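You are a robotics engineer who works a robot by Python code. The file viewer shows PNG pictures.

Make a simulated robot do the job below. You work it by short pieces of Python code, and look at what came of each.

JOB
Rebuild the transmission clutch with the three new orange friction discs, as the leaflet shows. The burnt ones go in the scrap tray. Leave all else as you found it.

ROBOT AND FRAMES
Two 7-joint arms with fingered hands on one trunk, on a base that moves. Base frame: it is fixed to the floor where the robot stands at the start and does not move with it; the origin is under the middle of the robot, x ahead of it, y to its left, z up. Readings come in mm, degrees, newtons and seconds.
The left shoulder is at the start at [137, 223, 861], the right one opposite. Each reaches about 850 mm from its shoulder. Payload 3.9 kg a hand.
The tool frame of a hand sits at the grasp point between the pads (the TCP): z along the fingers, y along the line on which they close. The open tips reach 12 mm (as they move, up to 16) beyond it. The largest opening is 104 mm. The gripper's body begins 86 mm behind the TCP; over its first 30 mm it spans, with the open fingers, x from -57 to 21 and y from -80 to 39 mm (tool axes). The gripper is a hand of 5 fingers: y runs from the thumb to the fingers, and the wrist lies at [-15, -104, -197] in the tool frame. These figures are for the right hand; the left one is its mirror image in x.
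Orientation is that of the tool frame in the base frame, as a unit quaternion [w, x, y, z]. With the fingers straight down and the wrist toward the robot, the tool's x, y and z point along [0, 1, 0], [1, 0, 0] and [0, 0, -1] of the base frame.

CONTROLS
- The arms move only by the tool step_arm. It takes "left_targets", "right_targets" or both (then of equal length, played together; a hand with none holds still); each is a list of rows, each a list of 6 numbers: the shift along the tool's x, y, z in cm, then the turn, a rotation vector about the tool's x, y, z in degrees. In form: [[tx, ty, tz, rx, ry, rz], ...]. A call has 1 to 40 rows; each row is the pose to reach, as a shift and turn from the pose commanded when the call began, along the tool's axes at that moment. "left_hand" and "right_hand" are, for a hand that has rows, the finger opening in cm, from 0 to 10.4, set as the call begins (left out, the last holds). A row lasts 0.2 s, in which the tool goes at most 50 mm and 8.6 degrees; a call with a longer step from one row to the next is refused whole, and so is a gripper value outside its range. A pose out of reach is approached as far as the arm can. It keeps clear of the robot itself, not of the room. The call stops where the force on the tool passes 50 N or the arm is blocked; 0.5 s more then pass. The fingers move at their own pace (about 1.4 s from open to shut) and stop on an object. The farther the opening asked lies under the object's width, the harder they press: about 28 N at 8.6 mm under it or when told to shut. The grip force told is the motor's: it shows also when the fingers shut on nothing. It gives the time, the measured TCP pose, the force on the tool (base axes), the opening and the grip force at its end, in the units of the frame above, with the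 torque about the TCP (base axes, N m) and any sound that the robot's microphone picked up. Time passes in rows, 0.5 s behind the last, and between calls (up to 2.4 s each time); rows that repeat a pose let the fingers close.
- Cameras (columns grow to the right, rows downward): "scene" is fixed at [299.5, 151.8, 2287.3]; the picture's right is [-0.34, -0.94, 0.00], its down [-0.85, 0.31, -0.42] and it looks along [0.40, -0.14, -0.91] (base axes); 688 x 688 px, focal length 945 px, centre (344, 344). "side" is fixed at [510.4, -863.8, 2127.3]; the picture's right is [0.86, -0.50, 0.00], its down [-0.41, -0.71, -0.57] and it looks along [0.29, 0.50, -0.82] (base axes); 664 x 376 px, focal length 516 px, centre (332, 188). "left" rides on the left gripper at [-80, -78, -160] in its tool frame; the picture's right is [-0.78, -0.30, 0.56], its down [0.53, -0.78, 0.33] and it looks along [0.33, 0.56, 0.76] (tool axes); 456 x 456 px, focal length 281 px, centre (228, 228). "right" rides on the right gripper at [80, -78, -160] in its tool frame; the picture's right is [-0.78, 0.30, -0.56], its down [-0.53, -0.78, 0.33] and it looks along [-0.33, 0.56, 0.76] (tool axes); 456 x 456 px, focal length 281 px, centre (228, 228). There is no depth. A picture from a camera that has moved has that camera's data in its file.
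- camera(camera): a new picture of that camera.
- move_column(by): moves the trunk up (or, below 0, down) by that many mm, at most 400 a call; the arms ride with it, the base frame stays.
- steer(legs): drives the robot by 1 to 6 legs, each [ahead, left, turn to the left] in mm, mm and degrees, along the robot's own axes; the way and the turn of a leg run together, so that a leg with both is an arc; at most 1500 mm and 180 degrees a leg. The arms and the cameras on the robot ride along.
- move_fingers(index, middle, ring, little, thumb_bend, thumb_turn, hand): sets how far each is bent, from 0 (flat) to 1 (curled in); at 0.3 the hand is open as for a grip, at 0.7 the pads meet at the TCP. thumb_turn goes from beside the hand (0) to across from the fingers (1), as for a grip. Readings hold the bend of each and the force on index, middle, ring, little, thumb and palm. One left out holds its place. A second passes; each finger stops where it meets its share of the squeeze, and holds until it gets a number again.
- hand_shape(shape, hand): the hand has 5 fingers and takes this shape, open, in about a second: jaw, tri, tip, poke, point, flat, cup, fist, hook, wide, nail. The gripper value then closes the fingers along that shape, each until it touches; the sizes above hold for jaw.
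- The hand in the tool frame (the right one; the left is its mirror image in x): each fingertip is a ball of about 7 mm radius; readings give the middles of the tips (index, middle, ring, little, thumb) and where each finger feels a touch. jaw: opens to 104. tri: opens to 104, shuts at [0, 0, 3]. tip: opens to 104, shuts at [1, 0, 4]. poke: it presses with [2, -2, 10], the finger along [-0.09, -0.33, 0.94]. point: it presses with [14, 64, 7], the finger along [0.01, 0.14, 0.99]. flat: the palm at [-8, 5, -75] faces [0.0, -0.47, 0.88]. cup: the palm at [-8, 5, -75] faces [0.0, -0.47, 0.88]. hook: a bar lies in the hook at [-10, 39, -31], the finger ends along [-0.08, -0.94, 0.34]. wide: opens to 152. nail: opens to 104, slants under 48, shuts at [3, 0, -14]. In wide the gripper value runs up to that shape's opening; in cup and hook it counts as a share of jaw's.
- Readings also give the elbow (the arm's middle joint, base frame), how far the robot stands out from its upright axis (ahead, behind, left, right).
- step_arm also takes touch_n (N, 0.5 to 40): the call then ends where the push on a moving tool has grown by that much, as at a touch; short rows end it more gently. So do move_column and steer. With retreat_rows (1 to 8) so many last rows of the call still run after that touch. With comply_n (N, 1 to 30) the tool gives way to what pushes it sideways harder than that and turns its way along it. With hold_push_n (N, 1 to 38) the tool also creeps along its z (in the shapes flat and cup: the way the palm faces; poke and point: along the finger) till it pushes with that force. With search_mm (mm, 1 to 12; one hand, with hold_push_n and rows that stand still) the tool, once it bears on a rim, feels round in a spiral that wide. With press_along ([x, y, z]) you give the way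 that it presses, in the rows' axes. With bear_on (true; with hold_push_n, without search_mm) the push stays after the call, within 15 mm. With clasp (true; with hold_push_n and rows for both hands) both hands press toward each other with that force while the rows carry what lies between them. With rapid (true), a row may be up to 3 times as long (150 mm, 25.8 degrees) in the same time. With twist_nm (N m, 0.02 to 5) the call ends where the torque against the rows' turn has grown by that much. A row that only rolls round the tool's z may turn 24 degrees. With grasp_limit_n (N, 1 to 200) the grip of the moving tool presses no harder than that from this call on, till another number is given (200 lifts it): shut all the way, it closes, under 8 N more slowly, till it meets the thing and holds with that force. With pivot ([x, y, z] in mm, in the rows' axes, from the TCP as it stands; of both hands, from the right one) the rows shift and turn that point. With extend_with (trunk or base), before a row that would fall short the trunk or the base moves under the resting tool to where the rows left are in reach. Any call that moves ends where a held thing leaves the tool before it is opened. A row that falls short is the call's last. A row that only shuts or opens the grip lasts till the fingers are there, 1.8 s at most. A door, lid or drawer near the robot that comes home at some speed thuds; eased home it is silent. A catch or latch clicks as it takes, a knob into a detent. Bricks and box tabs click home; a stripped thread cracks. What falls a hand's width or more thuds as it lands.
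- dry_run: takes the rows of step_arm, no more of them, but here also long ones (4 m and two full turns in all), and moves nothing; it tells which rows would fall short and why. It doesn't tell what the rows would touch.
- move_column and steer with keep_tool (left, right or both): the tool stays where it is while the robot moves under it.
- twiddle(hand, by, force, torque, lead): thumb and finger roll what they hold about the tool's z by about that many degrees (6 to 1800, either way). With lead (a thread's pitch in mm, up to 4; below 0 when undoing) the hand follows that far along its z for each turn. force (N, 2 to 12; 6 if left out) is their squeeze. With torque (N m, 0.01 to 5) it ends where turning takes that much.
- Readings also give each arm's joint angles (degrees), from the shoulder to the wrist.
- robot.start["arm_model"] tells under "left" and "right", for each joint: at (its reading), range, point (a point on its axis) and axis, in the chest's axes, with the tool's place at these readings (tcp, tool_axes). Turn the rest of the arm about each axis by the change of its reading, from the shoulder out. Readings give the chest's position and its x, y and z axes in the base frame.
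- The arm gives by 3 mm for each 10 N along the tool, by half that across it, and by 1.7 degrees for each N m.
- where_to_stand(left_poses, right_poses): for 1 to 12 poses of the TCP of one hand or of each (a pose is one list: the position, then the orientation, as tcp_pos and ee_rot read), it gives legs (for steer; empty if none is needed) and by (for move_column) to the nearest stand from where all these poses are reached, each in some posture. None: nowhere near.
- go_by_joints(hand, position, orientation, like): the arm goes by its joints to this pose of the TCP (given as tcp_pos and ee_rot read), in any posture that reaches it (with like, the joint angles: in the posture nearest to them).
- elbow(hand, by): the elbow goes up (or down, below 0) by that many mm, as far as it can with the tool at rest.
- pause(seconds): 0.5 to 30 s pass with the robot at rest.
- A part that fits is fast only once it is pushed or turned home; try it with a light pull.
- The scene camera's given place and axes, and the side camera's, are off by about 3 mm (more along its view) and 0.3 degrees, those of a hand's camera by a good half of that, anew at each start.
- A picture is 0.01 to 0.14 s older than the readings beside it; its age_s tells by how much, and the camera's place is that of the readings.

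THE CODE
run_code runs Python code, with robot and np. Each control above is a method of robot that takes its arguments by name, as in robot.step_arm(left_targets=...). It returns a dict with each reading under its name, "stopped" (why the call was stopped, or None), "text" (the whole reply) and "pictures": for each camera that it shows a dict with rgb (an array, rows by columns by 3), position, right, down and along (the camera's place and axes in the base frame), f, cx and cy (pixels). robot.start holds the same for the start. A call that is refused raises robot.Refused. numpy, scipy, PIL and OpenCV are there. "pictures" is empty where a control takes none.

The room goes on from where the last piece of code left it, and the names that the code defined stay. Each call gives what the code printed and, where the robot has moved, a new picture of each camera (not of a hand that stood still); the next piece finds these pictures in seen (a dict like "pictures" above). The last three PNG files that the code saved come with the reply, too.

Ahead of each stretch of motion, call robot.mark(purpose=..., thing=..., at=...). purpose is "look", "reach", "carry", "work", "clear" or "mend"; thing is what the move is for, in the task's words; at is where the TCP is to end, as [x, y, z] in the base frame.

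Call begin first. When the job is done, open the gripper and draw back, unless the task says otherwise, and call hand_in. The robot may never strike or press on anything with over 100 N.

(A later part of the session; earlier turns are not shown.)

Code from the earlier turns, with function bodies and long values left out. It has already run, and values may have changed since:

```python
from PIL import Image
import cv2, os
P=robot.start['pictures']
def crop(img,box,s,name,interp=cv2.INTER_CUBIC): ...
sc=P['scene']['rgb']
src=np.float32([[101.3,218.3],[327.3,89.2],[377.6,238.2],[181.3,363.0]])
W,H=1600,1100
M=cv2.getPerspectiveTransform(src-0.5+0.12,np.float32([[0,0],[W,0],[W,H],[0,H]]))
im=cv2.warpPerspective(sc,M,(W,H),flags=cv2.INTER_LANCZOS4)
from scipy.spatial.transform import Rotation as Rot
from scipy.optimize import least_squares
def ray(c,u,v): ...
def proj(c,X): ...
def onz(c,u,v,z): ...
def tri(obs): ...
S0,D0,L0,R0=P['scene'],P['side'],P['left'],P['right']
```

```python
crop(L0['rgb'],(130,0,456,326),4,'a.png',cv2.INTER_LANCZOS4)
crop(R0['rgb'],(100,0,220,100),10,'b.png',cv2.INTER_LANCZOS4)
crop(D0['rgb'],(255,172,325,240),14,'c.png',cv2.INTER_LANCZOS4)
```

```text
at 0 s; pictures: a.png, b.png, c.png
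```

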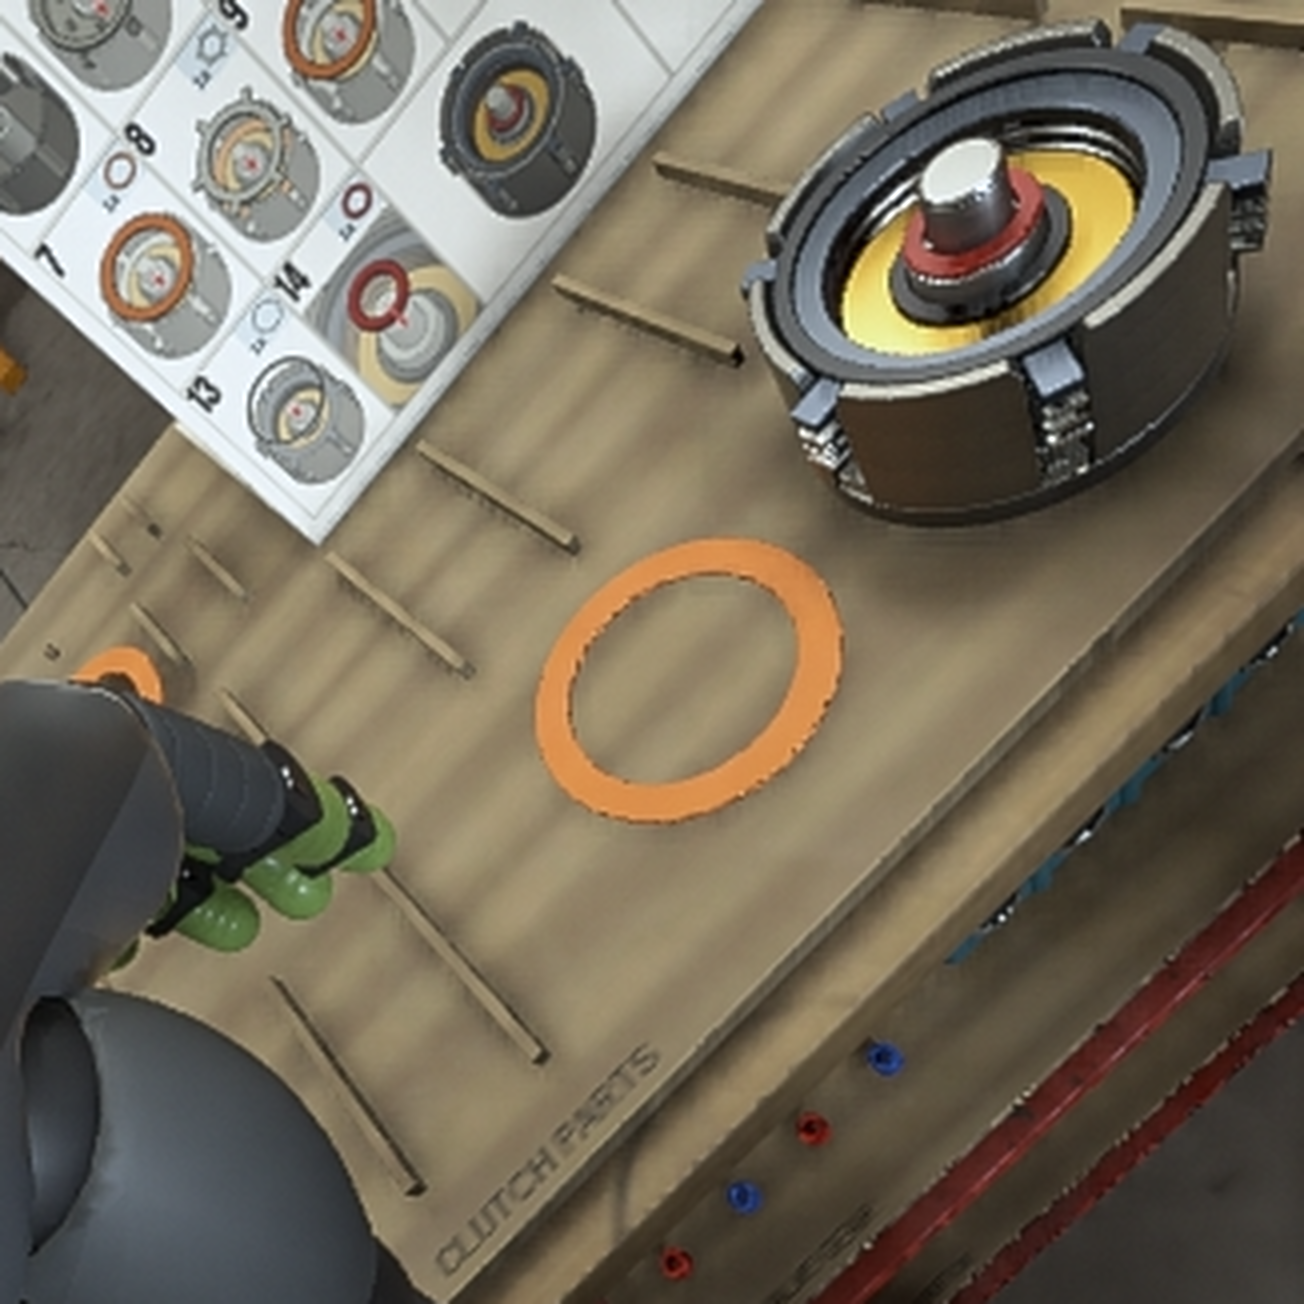

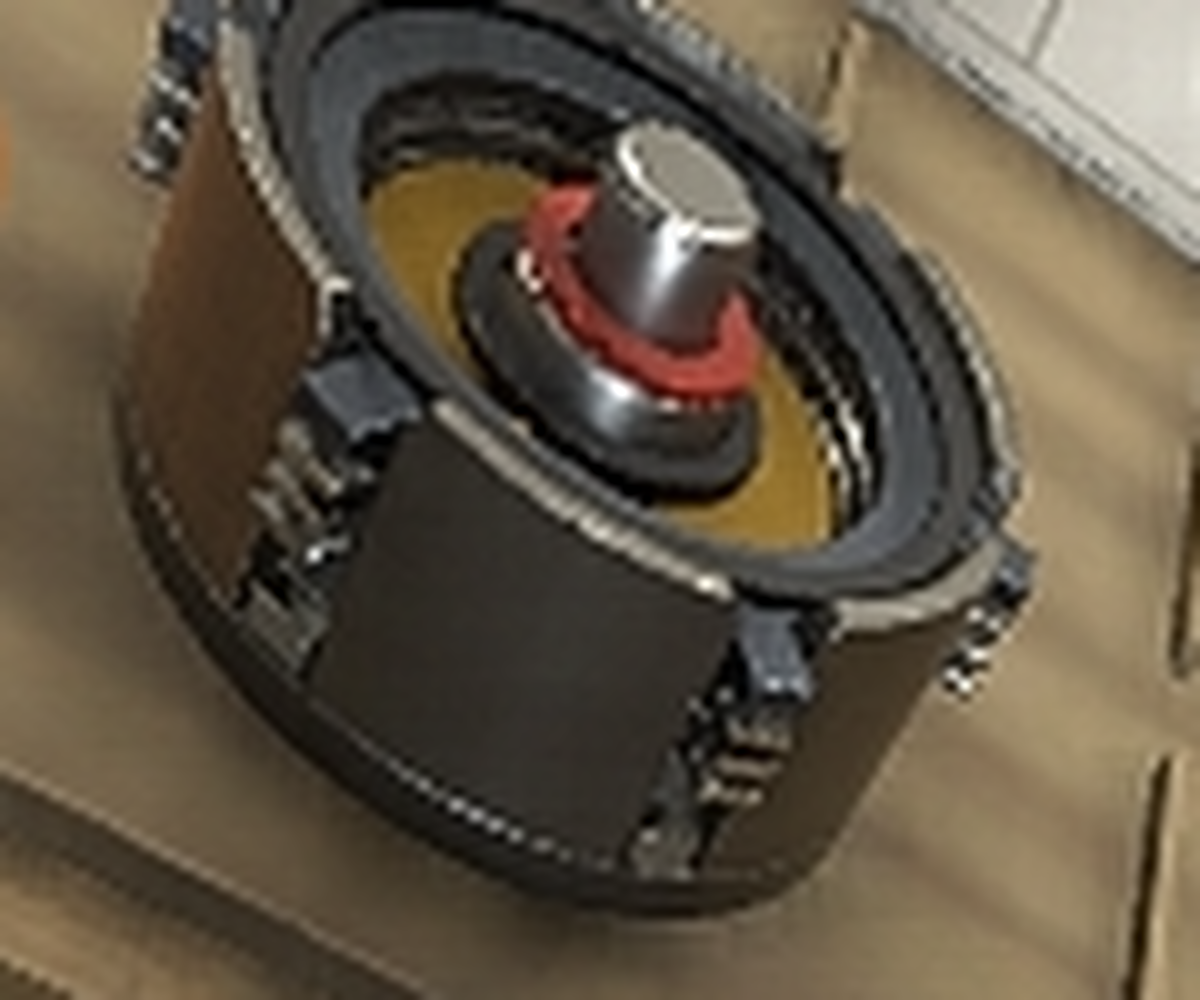

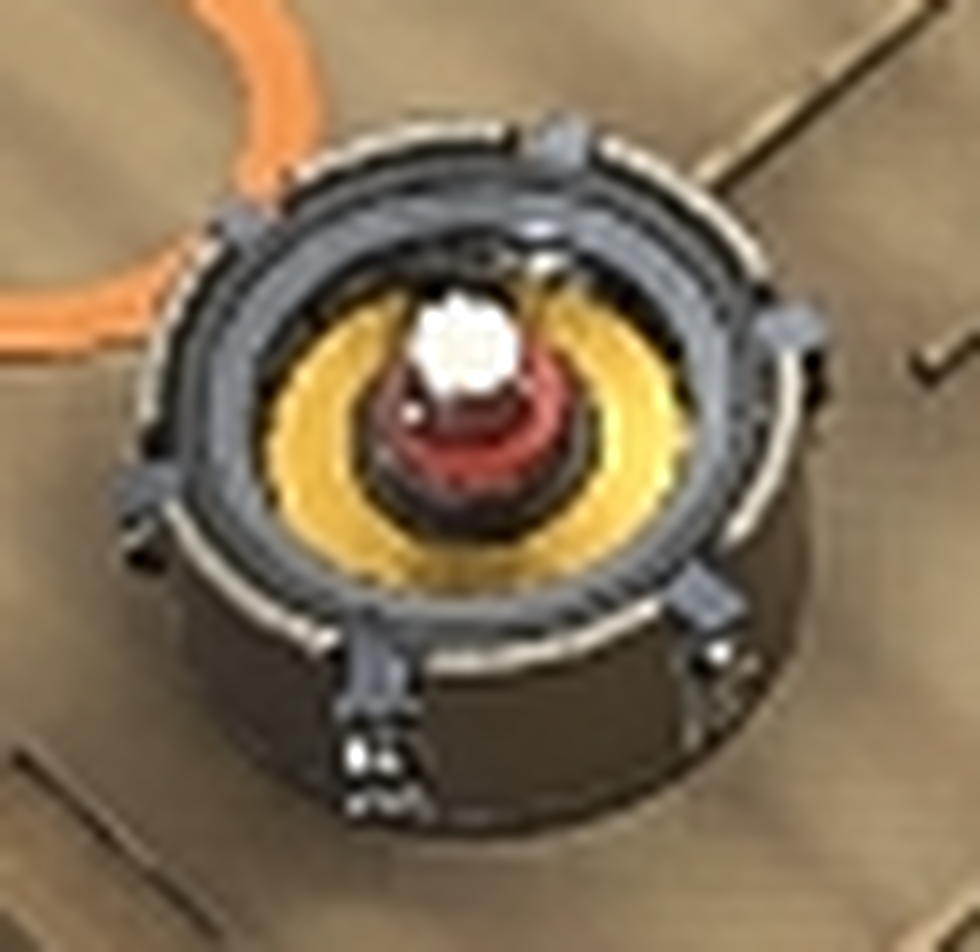

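```python
def sb(x,y): return ('S',x/4,280+y/4)
def scc(x,y): return ('S',300+x/4,80+y/4)
def sd(x,y): return ('D',150+x/4,50+y/4)
def rr(x,y): return ('R',x/4,y/4)
def ll(x,y): return ('L',130+x/4,y/4)
OBS={
'F1n':[sb(793,1137),sd(193,426),ll(415,1185)],'F1f':[sb(630,890),sd(306,346),ll(275,980)],
'F2n':[sd(248,475),ll(541,1050)],'F2f':[sb(778,792),sd(362,391)],
'F3n':[scc(597,1230),sd(630,805),rr(849,467)],'F3f':[scc(418,1020),sd(745,702),rr(866,305)],
'F4n':[scc(727,1140),sd(705,866),rr(964,534)],'F4f':[scc(546,933),sd(816,761),rr(973,371)],
'F5n':[scc(884,1024),sd(799,950),rr(1096,606)],
'F6n':[scc(1006,942),sd(874,1016),rr(1187,658)],'F6f':[scc(824,746),sd(988,900),rr(1180,505)],
'M1n':[sb(578,813),sd(343,320)],
'M2n':[sb(725,714),sd(400,363)],'M2f':[sb(572,492),sd(504,286),ll(226,690)],
'M3n':[sb(910,592),sd(472,422),ll(466,665)],'M3f':[sb(756,372),sd(579,341),ll(333,555)],
'M4n':[sb(1051,497),sd(532,468),ll(571,538)],'M4f':[sb(893,284),sd(639,385),ll(422,443)],
'M5n':[sb(1247,367),ll(736,349)],'M5f':[sb(1084,160),sd(727,451),ll(557,281)],
'M6n':[scc(181,1079),sd(685,591)],'M6f':[sb(1215,76),sd(792,499),ll(657,159)],
'M7n':[scc(365,956),sd(782,666),rr(876,262)],'M7f':[scc(199,756),sd(887,569),rr(891,127)],
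'M8n':[scc(492,872),sd(856,723),rr(978,330)],'M8f':[scc(324,677),sd(957,626),rr(986,198)],
'M9n':[scc(651,766),sd(947,797),rr(1095,406)],'M9f':[scc(481,578),sd(1052,695),rr(1093,280)],
'M10n':[scc(770,686),sd(1024,859),rr(1175,463)],'M10f':[scc(601,499),sd(1129,750),rr(1167,337)],
'shaft':[('S',300+518/8,330+455/8),('D',255+465/14,172+345/14),('R',100+685/10,183/10),('L',300+492/7,298/7)],
'lfBL':[sb(724,333),sd(600,327),ll(318,543)],
'lfBR':[scc(311,632),sd(990,612),rr(995,191)],
'lfTL':[('S',90+44/4,80+553/4),('L',70+35/6,90/6)],
'lfTR':[scc(109,36),sd(1167,270)],
'trayNL':[scc(333,463),sd(1087,597),rr(1087,160)],
'trayNR':[scc(604,294),sd(1262,712),rr(1252,287)],
'trayFR':[scc(419,95),sd(1375,595),rr(1245,170)],
}
CAM0={'S':S0,'D':D0,'L':L0,'R':R0}
def corr(c,p):
    Rm=np.array([c['right'],c['down'],c['along']]).T
    U,_,Vt=np.linalg.svd(Rm);Rm=U@Vt
    R2=Rm@Rot.from_rotvec(np.radians(p[3:6])).as_matrix()
    d=dict(c);d['position']=np.array(c['position'])+Rm@p[:3];d['right'],d['down'],d['along']=R2.T
    return d
names=list(OBS)
X0=np.array([tri([(CAM0[k],u,v) for k,u,v in OBS[n]])[0] for n in names])
def res(x,show=False):
    cams={k:corr(CAM0[k],x[6*i:6*i+6]) for i,k in enumerate('SDLR')}
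    X=x[24:-1].reshape(-1,3);r=[]
    for n,Xi in zip(names,X):
        for k,u,v in OBS[n]:
            e=proj(cams[k],Xi)[0]-[u,v]; r+=list(e/0.5)
            if show and np.abs(e).max()>0.8: print(n,k,e.round(1))
        if n[0] in 'FM': r.append((Xi[2]-x[-1])/0.3)
    for i,k in enumerate('SDLR'):
        s=1 if k in 'SD' else .55
        r+=list(x[6*i:6*i+3]/(np.array([3,3,6])*s))+list(x[6*i+3:6*i+6]/(.3*s))
    return np.array(r)
sol=least_squares(res,np.r_[np.zeros(24),X0.ravel(),820],loss='soft_l1')
res(sol.x,True)
print(sol.x[:24].reshape(4,6).round(2),sol.x[-1])
PT=dict(zip(names,sol.x[24:-1].reshape(-1,3)))
for n in names: print(n,PT[n].round(1))
CP={k:sol.x[6*i:6*i+6] for i,k in enumerate('SDLR')}
```

```text
F4n D [-0.9  0.4]
F4f D [ 0.2 -1.1]
F6f D [ 0.1 -1.1]
M8n D [-0.9  0.3]
M8f D [ 0.3 -0.8]
trayNL D [ 1.3 -0.8]
[[-0.99  0.61 -0.13 -0.08  0.41 -0.04]
 [-1.03 -0.55 -0.63  0.06  0.18 -0.03]
 [-0.07  0.43  0.34 -0.14  0.07  0.49]
 [ 1.04  0.04  2.55  0.22  0.04 -0.08]] 818.7455063963843
F1n [662.5 250.4 818.8]
F1f [778.3 283.5 818.8]
F2n [682.7 183.  818.7]
F2f [797.2 217.2 818.7]
F3n [ 803.7 -228.3  818.8]
F3f [ 919.3 -193.6  818.7]
F4n [ 823.5 -296.   818.7]
F4f [ 939.7 -261.1  818.8]
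F5n [ 850.3 -382.1  818.7]
F6n [ 868.7 -448.8  818.8]
F6f [ 984.7 -414.5  818.8]
M1n [815.8 295.  818.7]
M2n [836.1 228.3 818.7]
M2f [950.4 261.3 818.7]
M3n [860.5 142.2 818.7]
M3f [976.8 175.3 818.8]
M4n [881.1  75.2 818.8]
M4f [996.9 108.8 818.8]
M5n [908.8 -21.1 818.7]
M5f [1025.    14.1  818.7]
M6n [928.3 -87.9 818.8]
M6f [1044.9  -52.8  818.7]
M7n [ 956.5 -183.6  818.7]
M7f [1073.7 -148.8  818.8]
M8n [ 976.5 -251.   818.7]
M8f [1093.  -216.4  818.8]
M9n [1002.  -336.8  818.8]
M9f [1118.  -302.7  818.7]
M10n [1021.5 -403.8  818.7]
M10f [1138.7 -370.1  818.7]
shaft [823.4 -82.1 895.7]
lfBL [1000.8  182.9  813.8]
lfBR [1119.8 -219.8  814.6]
lfTL [1146.7  226.1 1075.9]
lfTR [1262.5 -176.4 1077.8]
trayNL [1184.9 -255.8  840.2]
trayNR [1226.1 -405.1  847.1]
trayFR [1362.6 -367.   847.6]
at 0 s; pictures: none, as the robot has not moved
```

```python
KEY={'scene':'S','side':'D','left':'L','right':'R'}
def cal(pics):
    return {KEY[k]:corr(v,CP[KEY[k]]) for k,v in pics.items()}
C0=cal(P)
from scipy import ndimage as ndi
def samp(img,uv,order=1):
    img=img.astype(float)
    if img.ndim==2: return ndi.map_coordinates(img,[uv[...,1]-.5,uv[...,0]-.5],order=order,mode='nearest')
    return np.stack([samp(img[...,i],uv,order) for i in range(3)],-1)
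def topview(c,cx,cy,z,half=90,s=5,order=3):
    n=int(2*half*s); g=(np.arange(n)+.5)/s-half
    X=np.stack([cx-g[:,None]+0*g[None,:],cy-g[None,:]+0*g[:,None],np.full((n,n),z)],-1)
    uv=proj(c,X.reshape(-1,3)).reshape(n,n,2)
    return np.clip(samp(c['rgb'],uv,order),0,255).astype(np.uint8)
def circ(cen,r,n=(0,0,1),N=120,a0=0,a1=360):
    n=np.array(n,float);n/=np.linalg.norm(n)
    e1=np.array([1,0,0])-n*n[0];e1/=np.linalg.norm(e1);e2=np.cross(n,e1)
    a=np.radians(np.linspace(a0,a1,N,endpoint=False))
    return np.array(cen)+r*(np.cos(a)[:,None]*e1+np.sin(a)[:,None]*e2)
def orange(img):
    f=img.astype(float); return (f[...,0]-f[...,2])/(f.sum(-1)+20)+ (f[...,0]-f[...,1])/(f.sum(-1)+20)
def edgepts(c,cen,r,n,sign,w=5,fn=orange,minc=0.12):
    A=circ(cen,r,n,90); out=[]; F=fn(c['rgb'])
    t=np.linspace(-w,w,41)
    for a in A:
        d=(a-cen)/r; uv=proj(c,a+t[:,None]*d)
        if uv.min()<1 or uv[:,0].max()>F.shape[1]-1 or uv[:,1].max()>F.shape[0]-1: continue
        p=samp(F,uv)*sign
        lo,hi=p[-6:].mean(),p[:6].mean()
        if hi-lo<minc: continue
        k=np.where(p<(lo+hi)/2)[0][0]
        if k==0: continue
        fr=(p[k-1]-(lo+hi)/2)/(p[k-1]-p[k]); out.append(uv[k-1]+fr*(uv[k]-uv[k-1]))
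    return np.array(out)
def fitdisc(cams,cen,ro=59,ri=45,fixr=False):
    x=np.r_[cen,0,0,ro,ri]
    for it in range(3):
        n=np.r_[x[3:5],1]
        E=[(c,edgepts(c,x[:3],x[5],n,1,w=6),edgepts(c,x[:3],x[6],n,-1,w=6)) for c in cams]
        def f(x):
            n=np.r_[x[3:5],1];r=[]
            for c,eo,ei in E:
                for e,rad in((eo,x[5]),(ei,x[6])):
                    for u,v in e:
                        o,d=ray(c,u,v);X=o+d*((x[:3]-o)@n)/(d@n); r.append(np.linalg.norm(X-x[:3])-rad)
            if fixr: r+=[(x[5]-ro)*20,(x[6]-ri)*20]
            return np.array(r)
        s=least_squares(f,x,loss='soft_l1',f_scale=.4);x=s.x
    return x,np.std(s.fun),[(len(a),len(b)) for _,a,b in E]
for nm,uv,z,cs in[('A',(283,453),816,'SDL'),('B',(494,311),821,'SDR'),('C',(86.5,403),821,'SD')]:
    c=onz(C0['S'],*uv,z); x,e,n=fitdisc([C0[k] for k in cs],c); print(nm,x.round(3),e,n)
ims=[topview(C0[k],823.4,-82.1,872,85,4) for k in 'SDLR']
Image.fromarray(np.vstack([np.hstack(ims[:2]),np.hstack(ims[2:])])).save('a.png')
```

```text
A [ 7.90614e+02  7.01620e+01  8.12548e+02 -2.00000e-03  1.00000e-03
  6.22730e+01  4.46340e+01] 0.8208720616533575 [(90, 90), (84, 81), (90, 90)]
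B [ 9.09188e+02 -3.56920e+02  8.21636e+02 -4.70000e-02  1.31000e-01
  6.29800e+01  4.32130e+01] 1.0842513434841459 [(90, 90), (90, 86), (62, 85)]
C [ 9.80888e+02  3.49992e+02  8.19517e+02 -3.80000e-02  9.10000e-02
  6.28010e+01  4.28570e+01] 1.1114901079688033 [(90, 90), (89, 77)]
at 0 s; pictures: a.png
```

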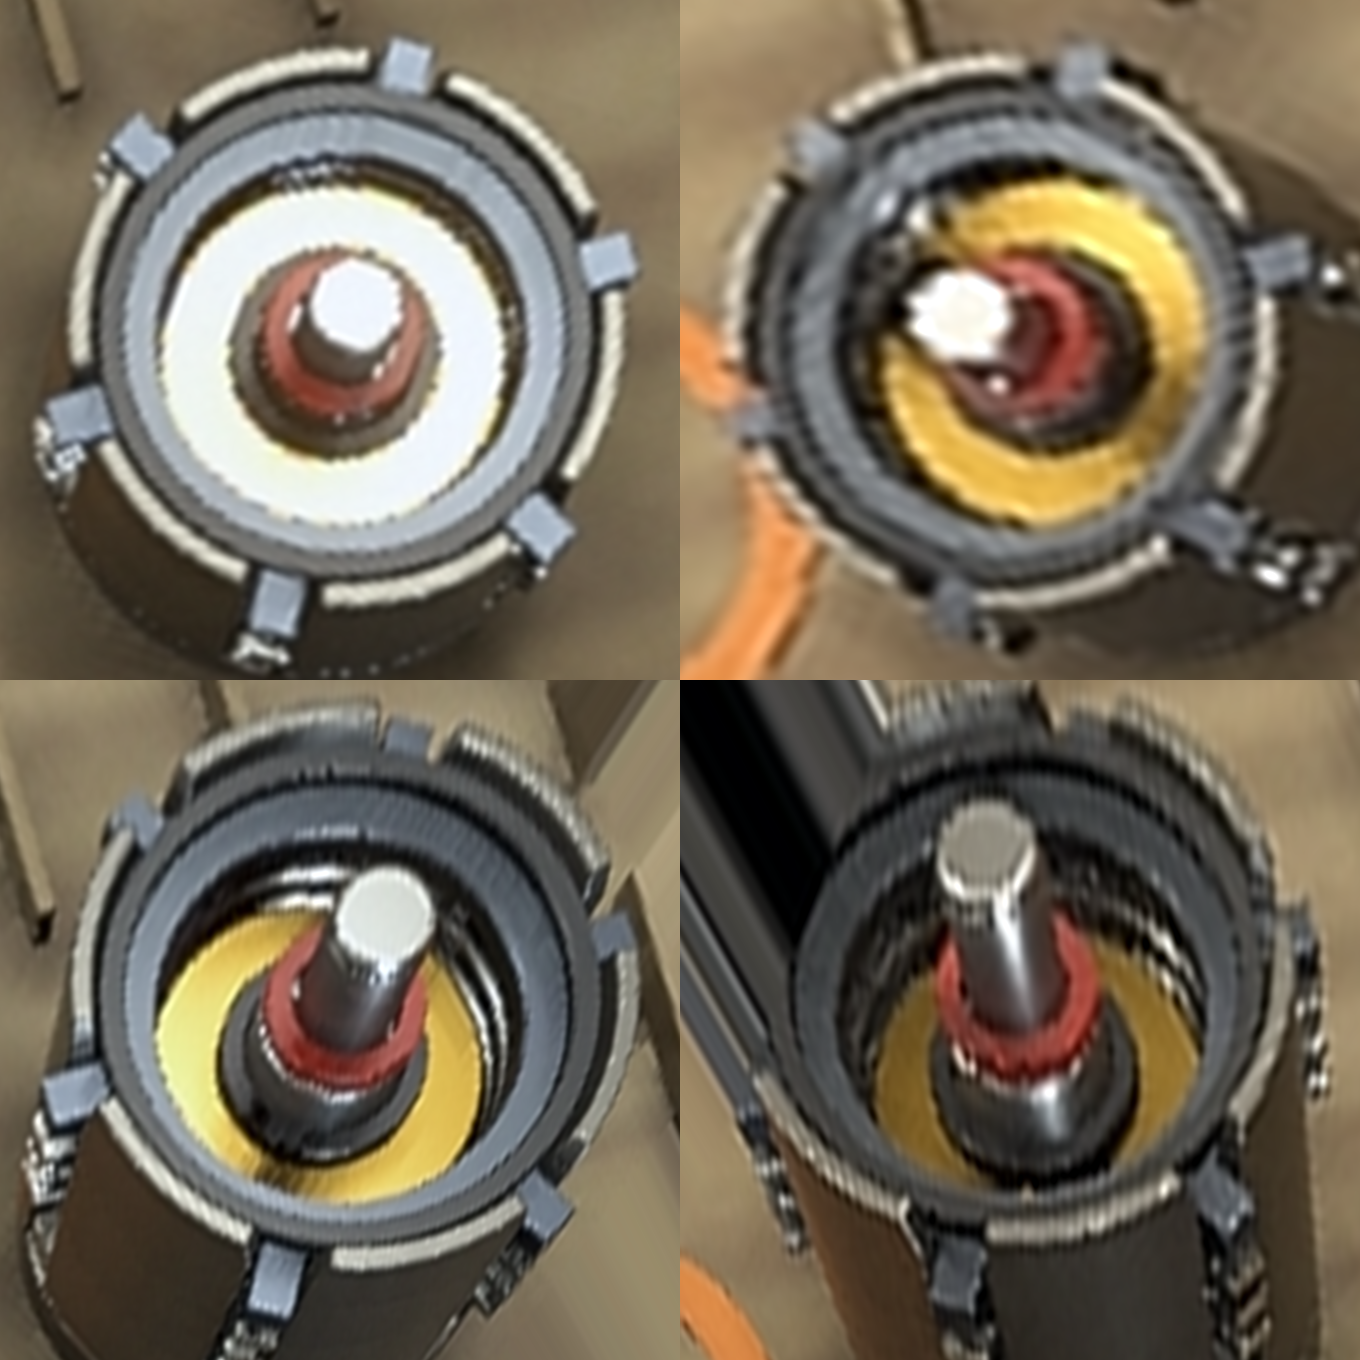

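```python
a=crop(R0['rgb'],(165,300,265,400),7,'a.png',cv2.INTER_LANCZOS4)
b=crop(R0['rgb'],(220,160,320,260),7,'a.png',cv2.INTER_LANCZOS4)
c=crop(L0['rgb'],(200,300,300,400),7,'a.png',cv2.INTER_LANCZOS4)
d=crop(L0['rgb'],(140,160,240,260),7,'a.png',cv2.INTER_LANCZOS4)
Image.fromarray(np.vstack([np.hstack([a,b]),np.hstack([c,d])])).save('a.png')
a=crop(D0['rgb'],(120,100,210,180),9,'b.png',cv2.INTER_LANCZOS4)
b=crop(D0['rgb'],(120,250,210,330),9,'b.png',cv2.INTER_LANCZOS4)
Image.fromarray(np.hstack([a,b])).save('b.png')
def overlay(c,curves,box,s,name=None,pts=None):
    x0,y0,x1,y1=box
    im=cv2.resize(np.ascontiguousarray(c['rgb'][y0:y1,x0:x1]),None,fx=s,fy=s,interpolation=cv2.INTER_LANCZOS4)
    cols=[(255,0,0),(0,255,0),(0,128,255),(255,0,255),(0,255,255),(255,255,0),(255,128,0),(255,255,255)]
    for i,cv_ in enumerate(curves):
        uv=(proj(c,cv_)-[x0,y0])*s
        for p in uv:
            if np.all(np.abs(p)<1e4): cv2.circle(im,(int(round(p[0]-.5)),int(round(p[1]-.5))),1,cols[i%8],-1)
    if name: Image.fromarray(im).save(name)
    return im
cx,cy=823.4,-82.1
cur=[circ((cx,cy,878),69),circ((cx,cy,875.5),56),circ((cx,cy,873),45),circ((cx,cy,877),20),circ((cx,cy,860),26),circ((cx,cy,811),69),circ((cx,cy,858),42)]
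overlay(C0['L'],cur,(305,0,456,140),9,'c.png');
```

```text
at 0 s; pictures: a.png, b.png, c.png
```

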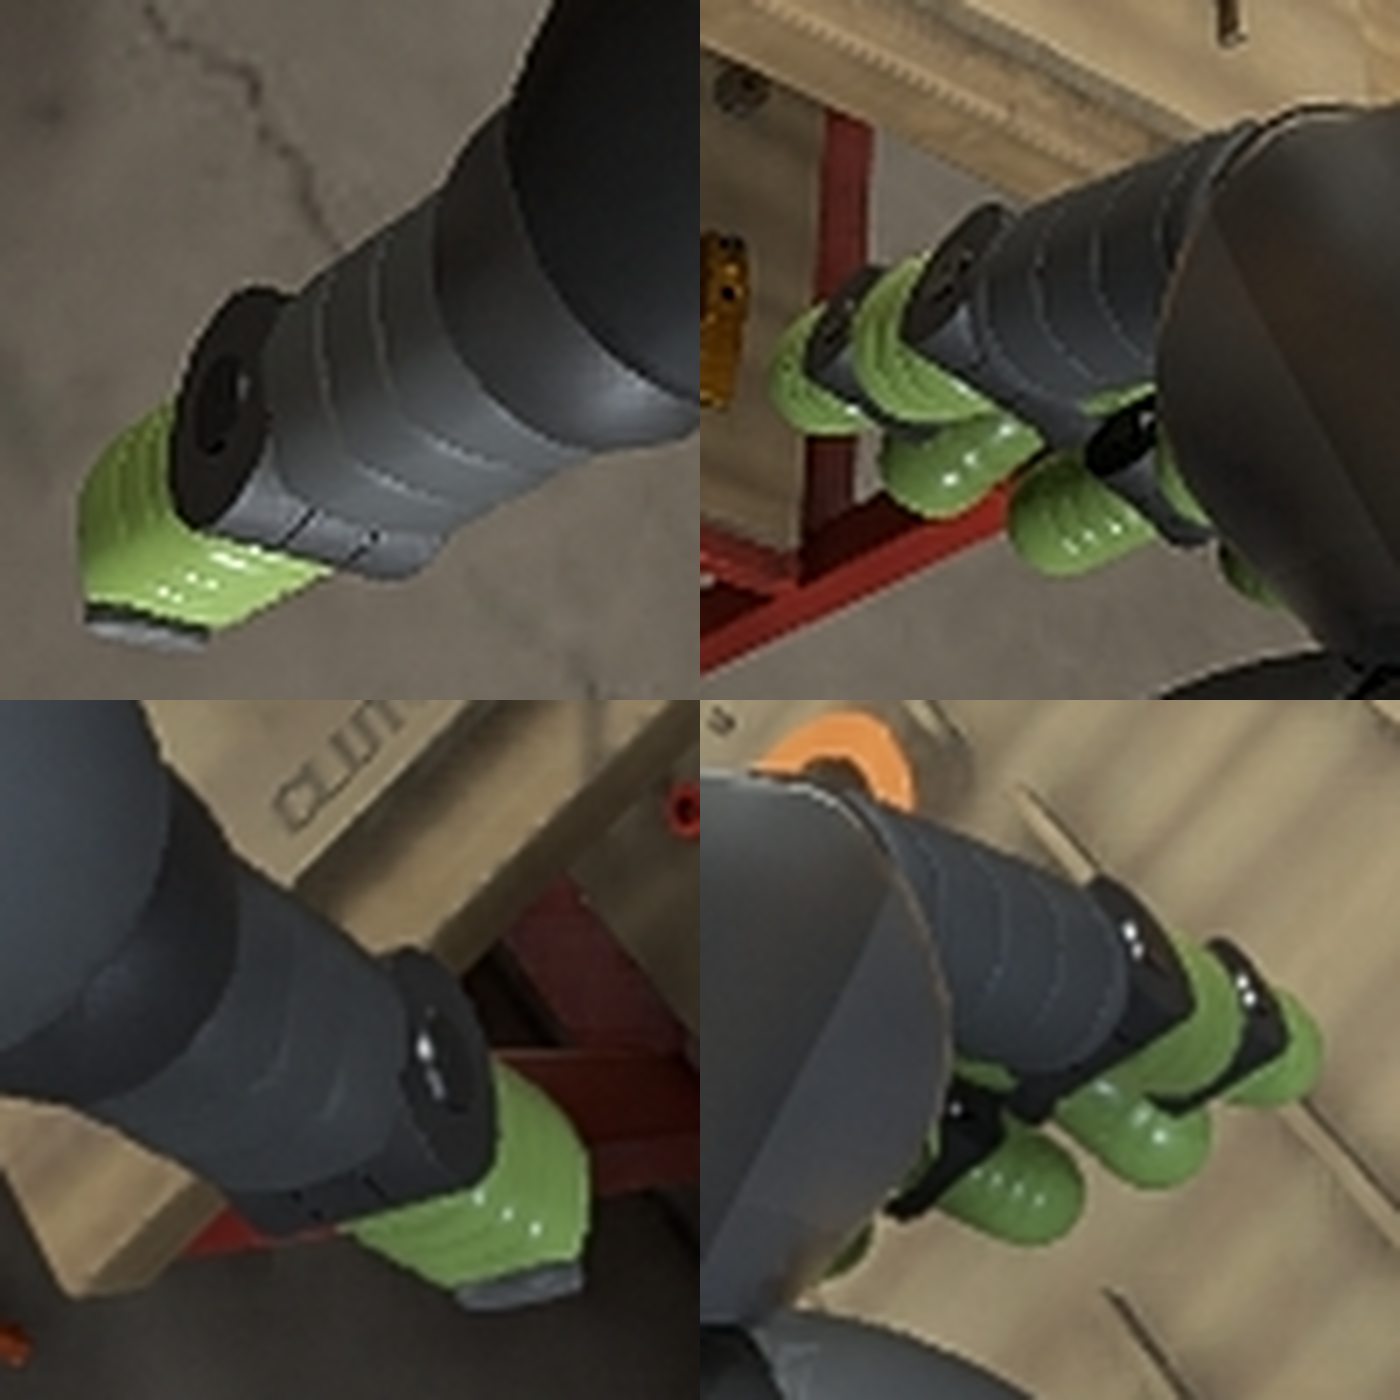

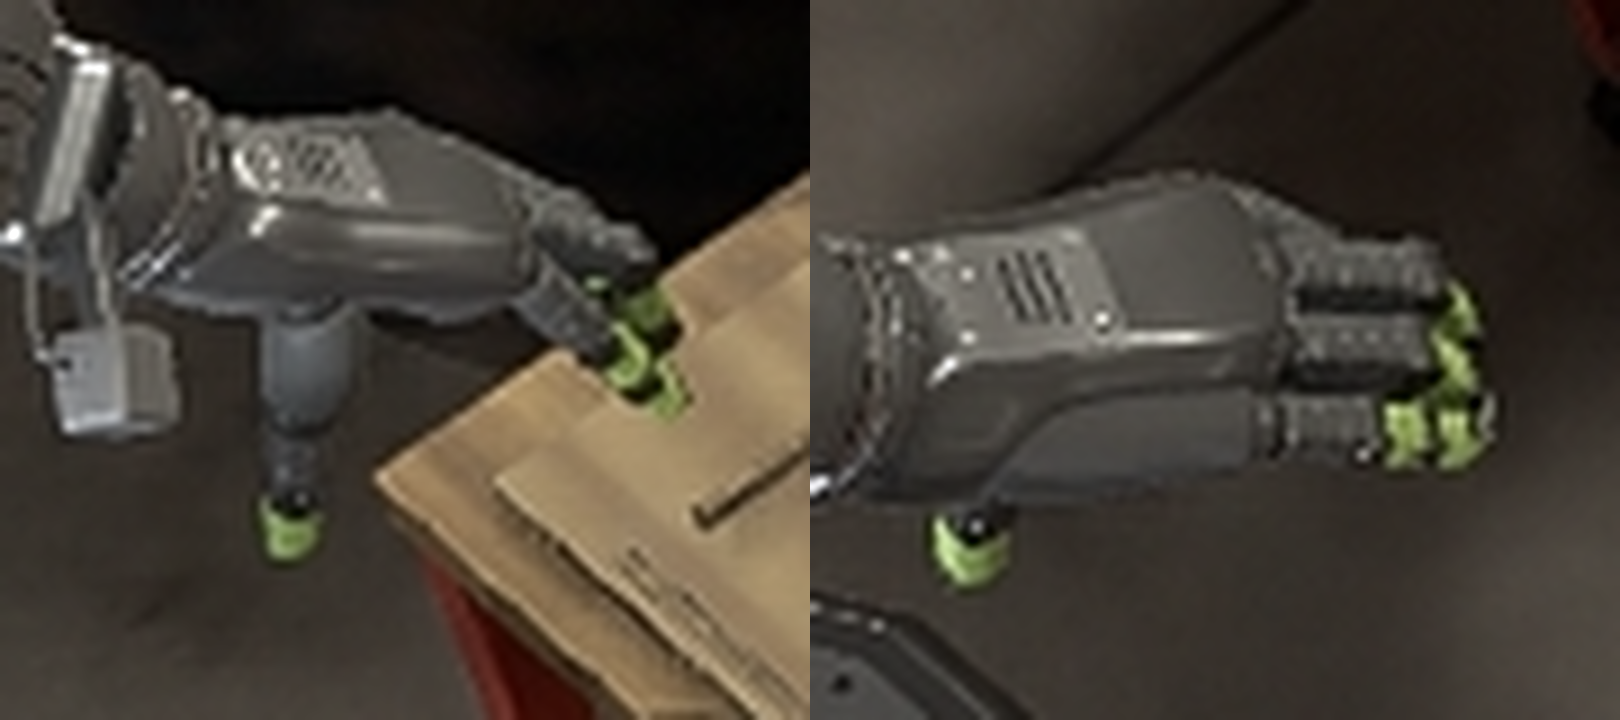

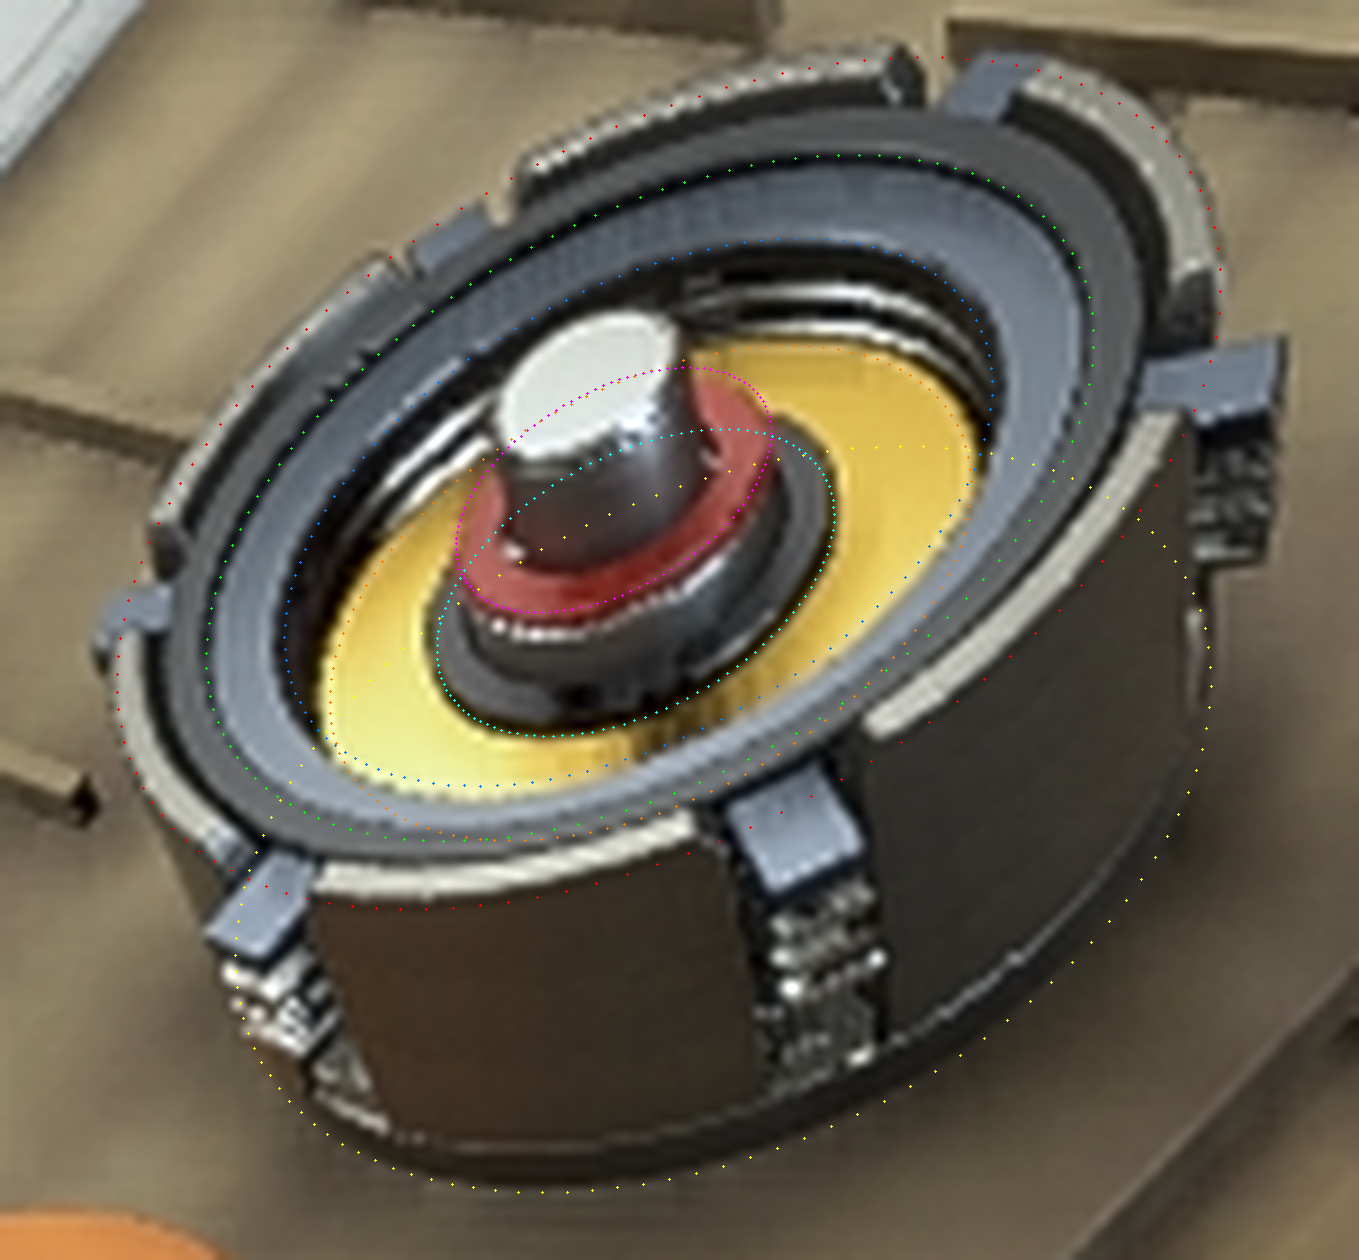

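```python
TH=16.4
CC=np.array([823.4,-82.1])
def B(u,v,z):
    t=np.radians(TH); return np.array([CC[0]+u*np.cos(t)-v*np.sin(t),CC[1]+u*np.sin(t)+v*np.cos(t),z])
def toB(p):
    t=np.radians(TH); d=np.array(p)[:2]-CC; return np.array([d[0]*np.cos(t)+d[1]*np.sin(t),-d[0]*np.sin(t)+d[1]*np.cos(t),p[2]])
RD=np.array([[0,1,0],[1,0,0],[0,0,-1.]]).T
def Rtool(yaw,pitch=0,roll=0):
    # yaw: heading of the tool's y in the base frame; pitch about tool x, roll about tool y
    return Rot.from_euler('z',yaw,degrees=True)*Rot.from_matrix(RD)*Rot.from_euler('XY',[pitch,roll],degrees=True)
def q(R): x=R.as_quat(); return [float(x[3]),float(x[0]),float(x[1]),float(x[2])]
def Rq(w): return Rot.from_quat([w[1],w[2],w[3],w[0]])
def pose(p,R): return [float(a) for a in p]+q(R)
for n in ['F1n','F2n','F3n','F3f','F4n','F5n','F6n','M1n','M2n','M3n','M4n','M5n','M5f','M6n','M7n','M8n','M9n','M10n','lfBL','lfBR','lfTL','lfTR','trayNL','trayNR','trayFR']: print(n,toB(PT[n]).round(1))
for nm,uv in dict(w1f=scc(317,550),w1n=scc(361,601),w2f=scc(358,524),w2n=scc(398,577),s1f=sb(336,131),s1n=sb(390,208),s2f=sb(399,95),s2n=sb(453,172),r1f=sb(421,291),r1n=sb(505,418),r2f=sb(521,230),r2n=sb(607,352),p1=sb(240,284),p2=sb(146,342),p3=sb(209,438),p4=sb(369,478),p5=sb(274,538)).items():
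    print(nm,toB(onz(C0['S'],uv[1],uv[2],818.7)).round(1))
print('board corners',[toB(onz(C0['S'],*p[1:],810.7)).round() for p in(sb(690,1336),scc(1186,925),sb(10,280))],'table',toB(onz(C0['S'],*scc(1292,925)[1:],803)).round())
rp=[pose(B(0,0,850),Rtool(TH+30)),pose(B(0,0,960),Rtool(TH+30)),pose(B(368,-347,850),Rtool(TH)),pose(B(5,-288,820),Rtool(TH)),pose(B(160,-170,820),Rtool(TH+30)),pose(B(160,-330,820),Rtool(TH+30))]
lp=[pose(B(0,0,850),Rtool(TH-30)),pose(B(273,370,820),Rtool(TH)),pose(B(11,155,820),Rtool(TH))]
r=robot.where_to_stand(left_poses=lp,right_poses=rp);print(r['text'])
```

```text
F1n [-60.5 364.4 818.8]
F2n [-60.1 294.  818.7]
F3n [ -60.2 -134.7  818.8]
F3f [  60.5 -134.   818.7]
F4n [ -60.3 -205.2  818.7]
F5n [ -58.9 -295.4  818.7]
F6n [ -60.1 -364.5  818.8]
M1n [ 99.2 363.9 818.7]
M2n [ 99.8 294.2 818.7]
M3n [ 98.9 204.7 818.7]
M4n [ 99.7 134.6 818.8]
M5n [ 99.1  34.4 818.7]
M5f [220.6  35.3 818.7]
M6n [ 98.9 -35.2 818.8]
M7n [  99.  -135.   818.7]
M8n [  99.1 -205.2  818.7]
M9n [  99.4 -294.8  818.8]
M10n [  99.3 -364.5  818.7]
lfBL [245.  204.2 813.8]
lfBR [ 245.5 -215.8  814.6]
lfTL [ 397.1  204.4 1075.9]
lfTR [ 394.7 -214.4 1077.8]
trayNL [ 297.7 -268.7  840.2]
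trayNR [ 295.1 -423.5  847.1]
trayFR [ 436.9 -425.5  847.6]
w1f [ 276.4 -243.3  818.7]
w1n [ 242.9 -242.9  818.7]
w2f [ 276.5 -267.   818.7]
w2n [ 243.1 -264.3  818.7]
s1f [423.7 289.2 818.7]
s1n [377.6 289.  818.7]
s2f [422.9 258.3 818.7]
s2n [376.6 258.4 818.7]
r1f [335.7 298.2 818.7]
r1n [264.1 299.4 818.7]
r2f [335.3 249.  818.7]
r2n [264.7 249.1 818.7]
p1 [383.9 358.7 818.7]
p2 [383.6 403.9 818.7]
p3 [329.2 403.8 818.7]
p4 [274.2 358.9 818.7]
p5 [274.1 403.9 818.7]
board corners [array([-99., 436., 811.]), array([ -99., -438.,  811.]), array([448., 437., 811.])] table [-125. -480.  803.]
legs: None
by: None
at 0 s; pictures: scene, side
```

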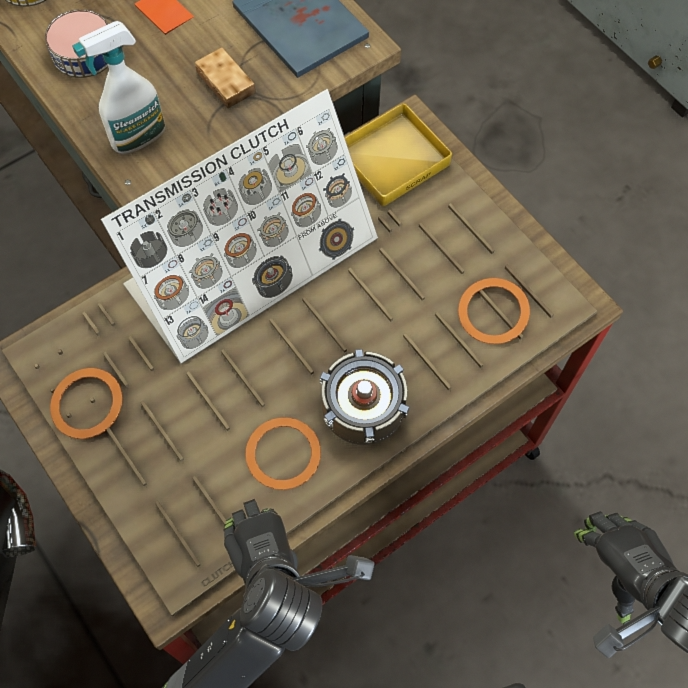

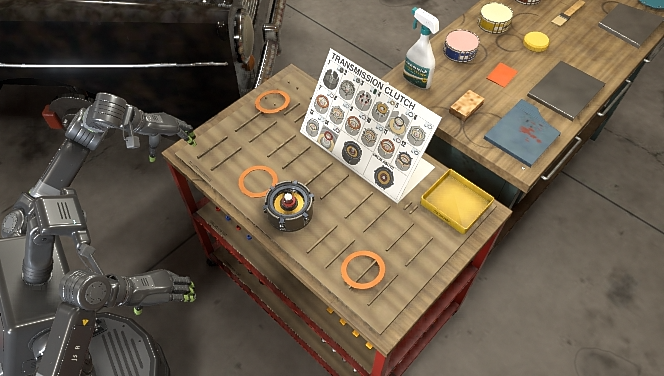

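```python
for nm,l,r_ in [('r all',None,rp),('r no tray',None,[rp[i] for i in(0,1,3,4,5)]),('l all',lp,None),('both near',[lp[0],lp[2]],[rp[i] for i in(0,1,3,4,5)]),('both near+tray',[lp[0],lp[2]],rp),('both no tray',lp,[rp[i] for i in(0,1,3,4,5)])]:
    kw={}
    if l: kw['left_poses']=l
    if r_: kw['right_poses']=r_
    print(nm,robot.where_to_stand(**kw)['text'].replace('\n',' | '))
AM=robot.start['arm_model']
def fk(h,qd,allp=False):
    m=AM[h];R=np.eye(3);t=np.zeros(3);pts=[]
    for i in range(7):
        a=np.array(m['axis'][i]);a=a/np.linalg.norm(a);p=np.array(m['point'][i])
        pts.append(R@p+t)
        Ri=Rot.from_rotvec(a*np.radians(qd[i]-m['at'][i])).as_matrix()
        t=R@(p-Ri@p)+t;R=R@Ri
    T=np.array(m['tool_axes']).T
    if allp: return pts
    return R@np.array(m['tcp'])+t,R@T
ch=np.array(robot.start['chest position']);CA=np.array(robot.start['chest axes']).T
for h in('left','right'):
    p,R=fk(h,AM[h]['at']);print(ch+CA@p,(CA@R).round(2)); print([(ch+CA@x).round() for x in fk(h,AM[h]['at'],True)])
crop(D0['rgb'],(0,80,260,376),4,'a.png',cv2.INTER_LANCZOS4)
for z in (0,100,200,300): print(z,onz(C0['D'],166,365,z).round(),onz(C0['D'],160,345,z).round())
print(onz(C0['S'],532,455,0),toB(onz(C0['S'],532,455,0)))
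```

```text
r all legs: [[450.0, -450.0, 0.0], [0.0, 0.0, 30.0]] | by: 0.0
r no tray legs: [[375.0, -75.0, 0.0], [0.0, 0.0, 15.0]] | by: 0.0
l all legs: [[300.0, 0.0, 0.0]] | by: 0.0
both near legs: [[375.0, -150.0, 0.0]] | by: 0.0
both near+tray legs: [[450.0, -450.0, 0.0], [0.0, 0.0, 30.0]] | by: 0.0
both no tray legs: [[375.0, -150.0, 0.0]] | by: 0.0
[ 583.6876   141.3998  1022.23676] [[-0.  1.  0.]
 [ 1.  0. -0.]
 [-0.  0. -1.]]
[array([136., 155., 860.]), array([136., 224., 861.]), array([215., 268., 900.]), array([ 401.,  355., 1004.]), array([ 437.,  299., 1077.]), array([ 479.,  156., 1219.]), array([ 512.,  156., 1175.])]
[ 413.02136 -262.19924 1022.27856] [[ 0.  1.  0.]
 [ 1. -0. -0.]
 [-0.  0. -1.]]
[array([ 136., -152.,  860.]), array([ 136., -222.,  860.]), array([ 125., -297.,  923.]), array([ 113., -464., 1081.]), array([ 177., -412., 1136.]), array([ 308., -277., 1219.]), array([ 341., -277., 1175.])]
0 [243.   3.   0.] [250.  93.   0.]
100 [256. -38. 100.] [262.  49. 100.]
200 [268. -78. 200.] [274.   4. 200.]
300 [ 281. -119.  300.] [286. -41. 300.]
[ 842.90545339 -567.58113336    0.        ] [-118.35959644 -471.23603373    0.        ]
at 0 s; pictures: scene, side, a.png
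```

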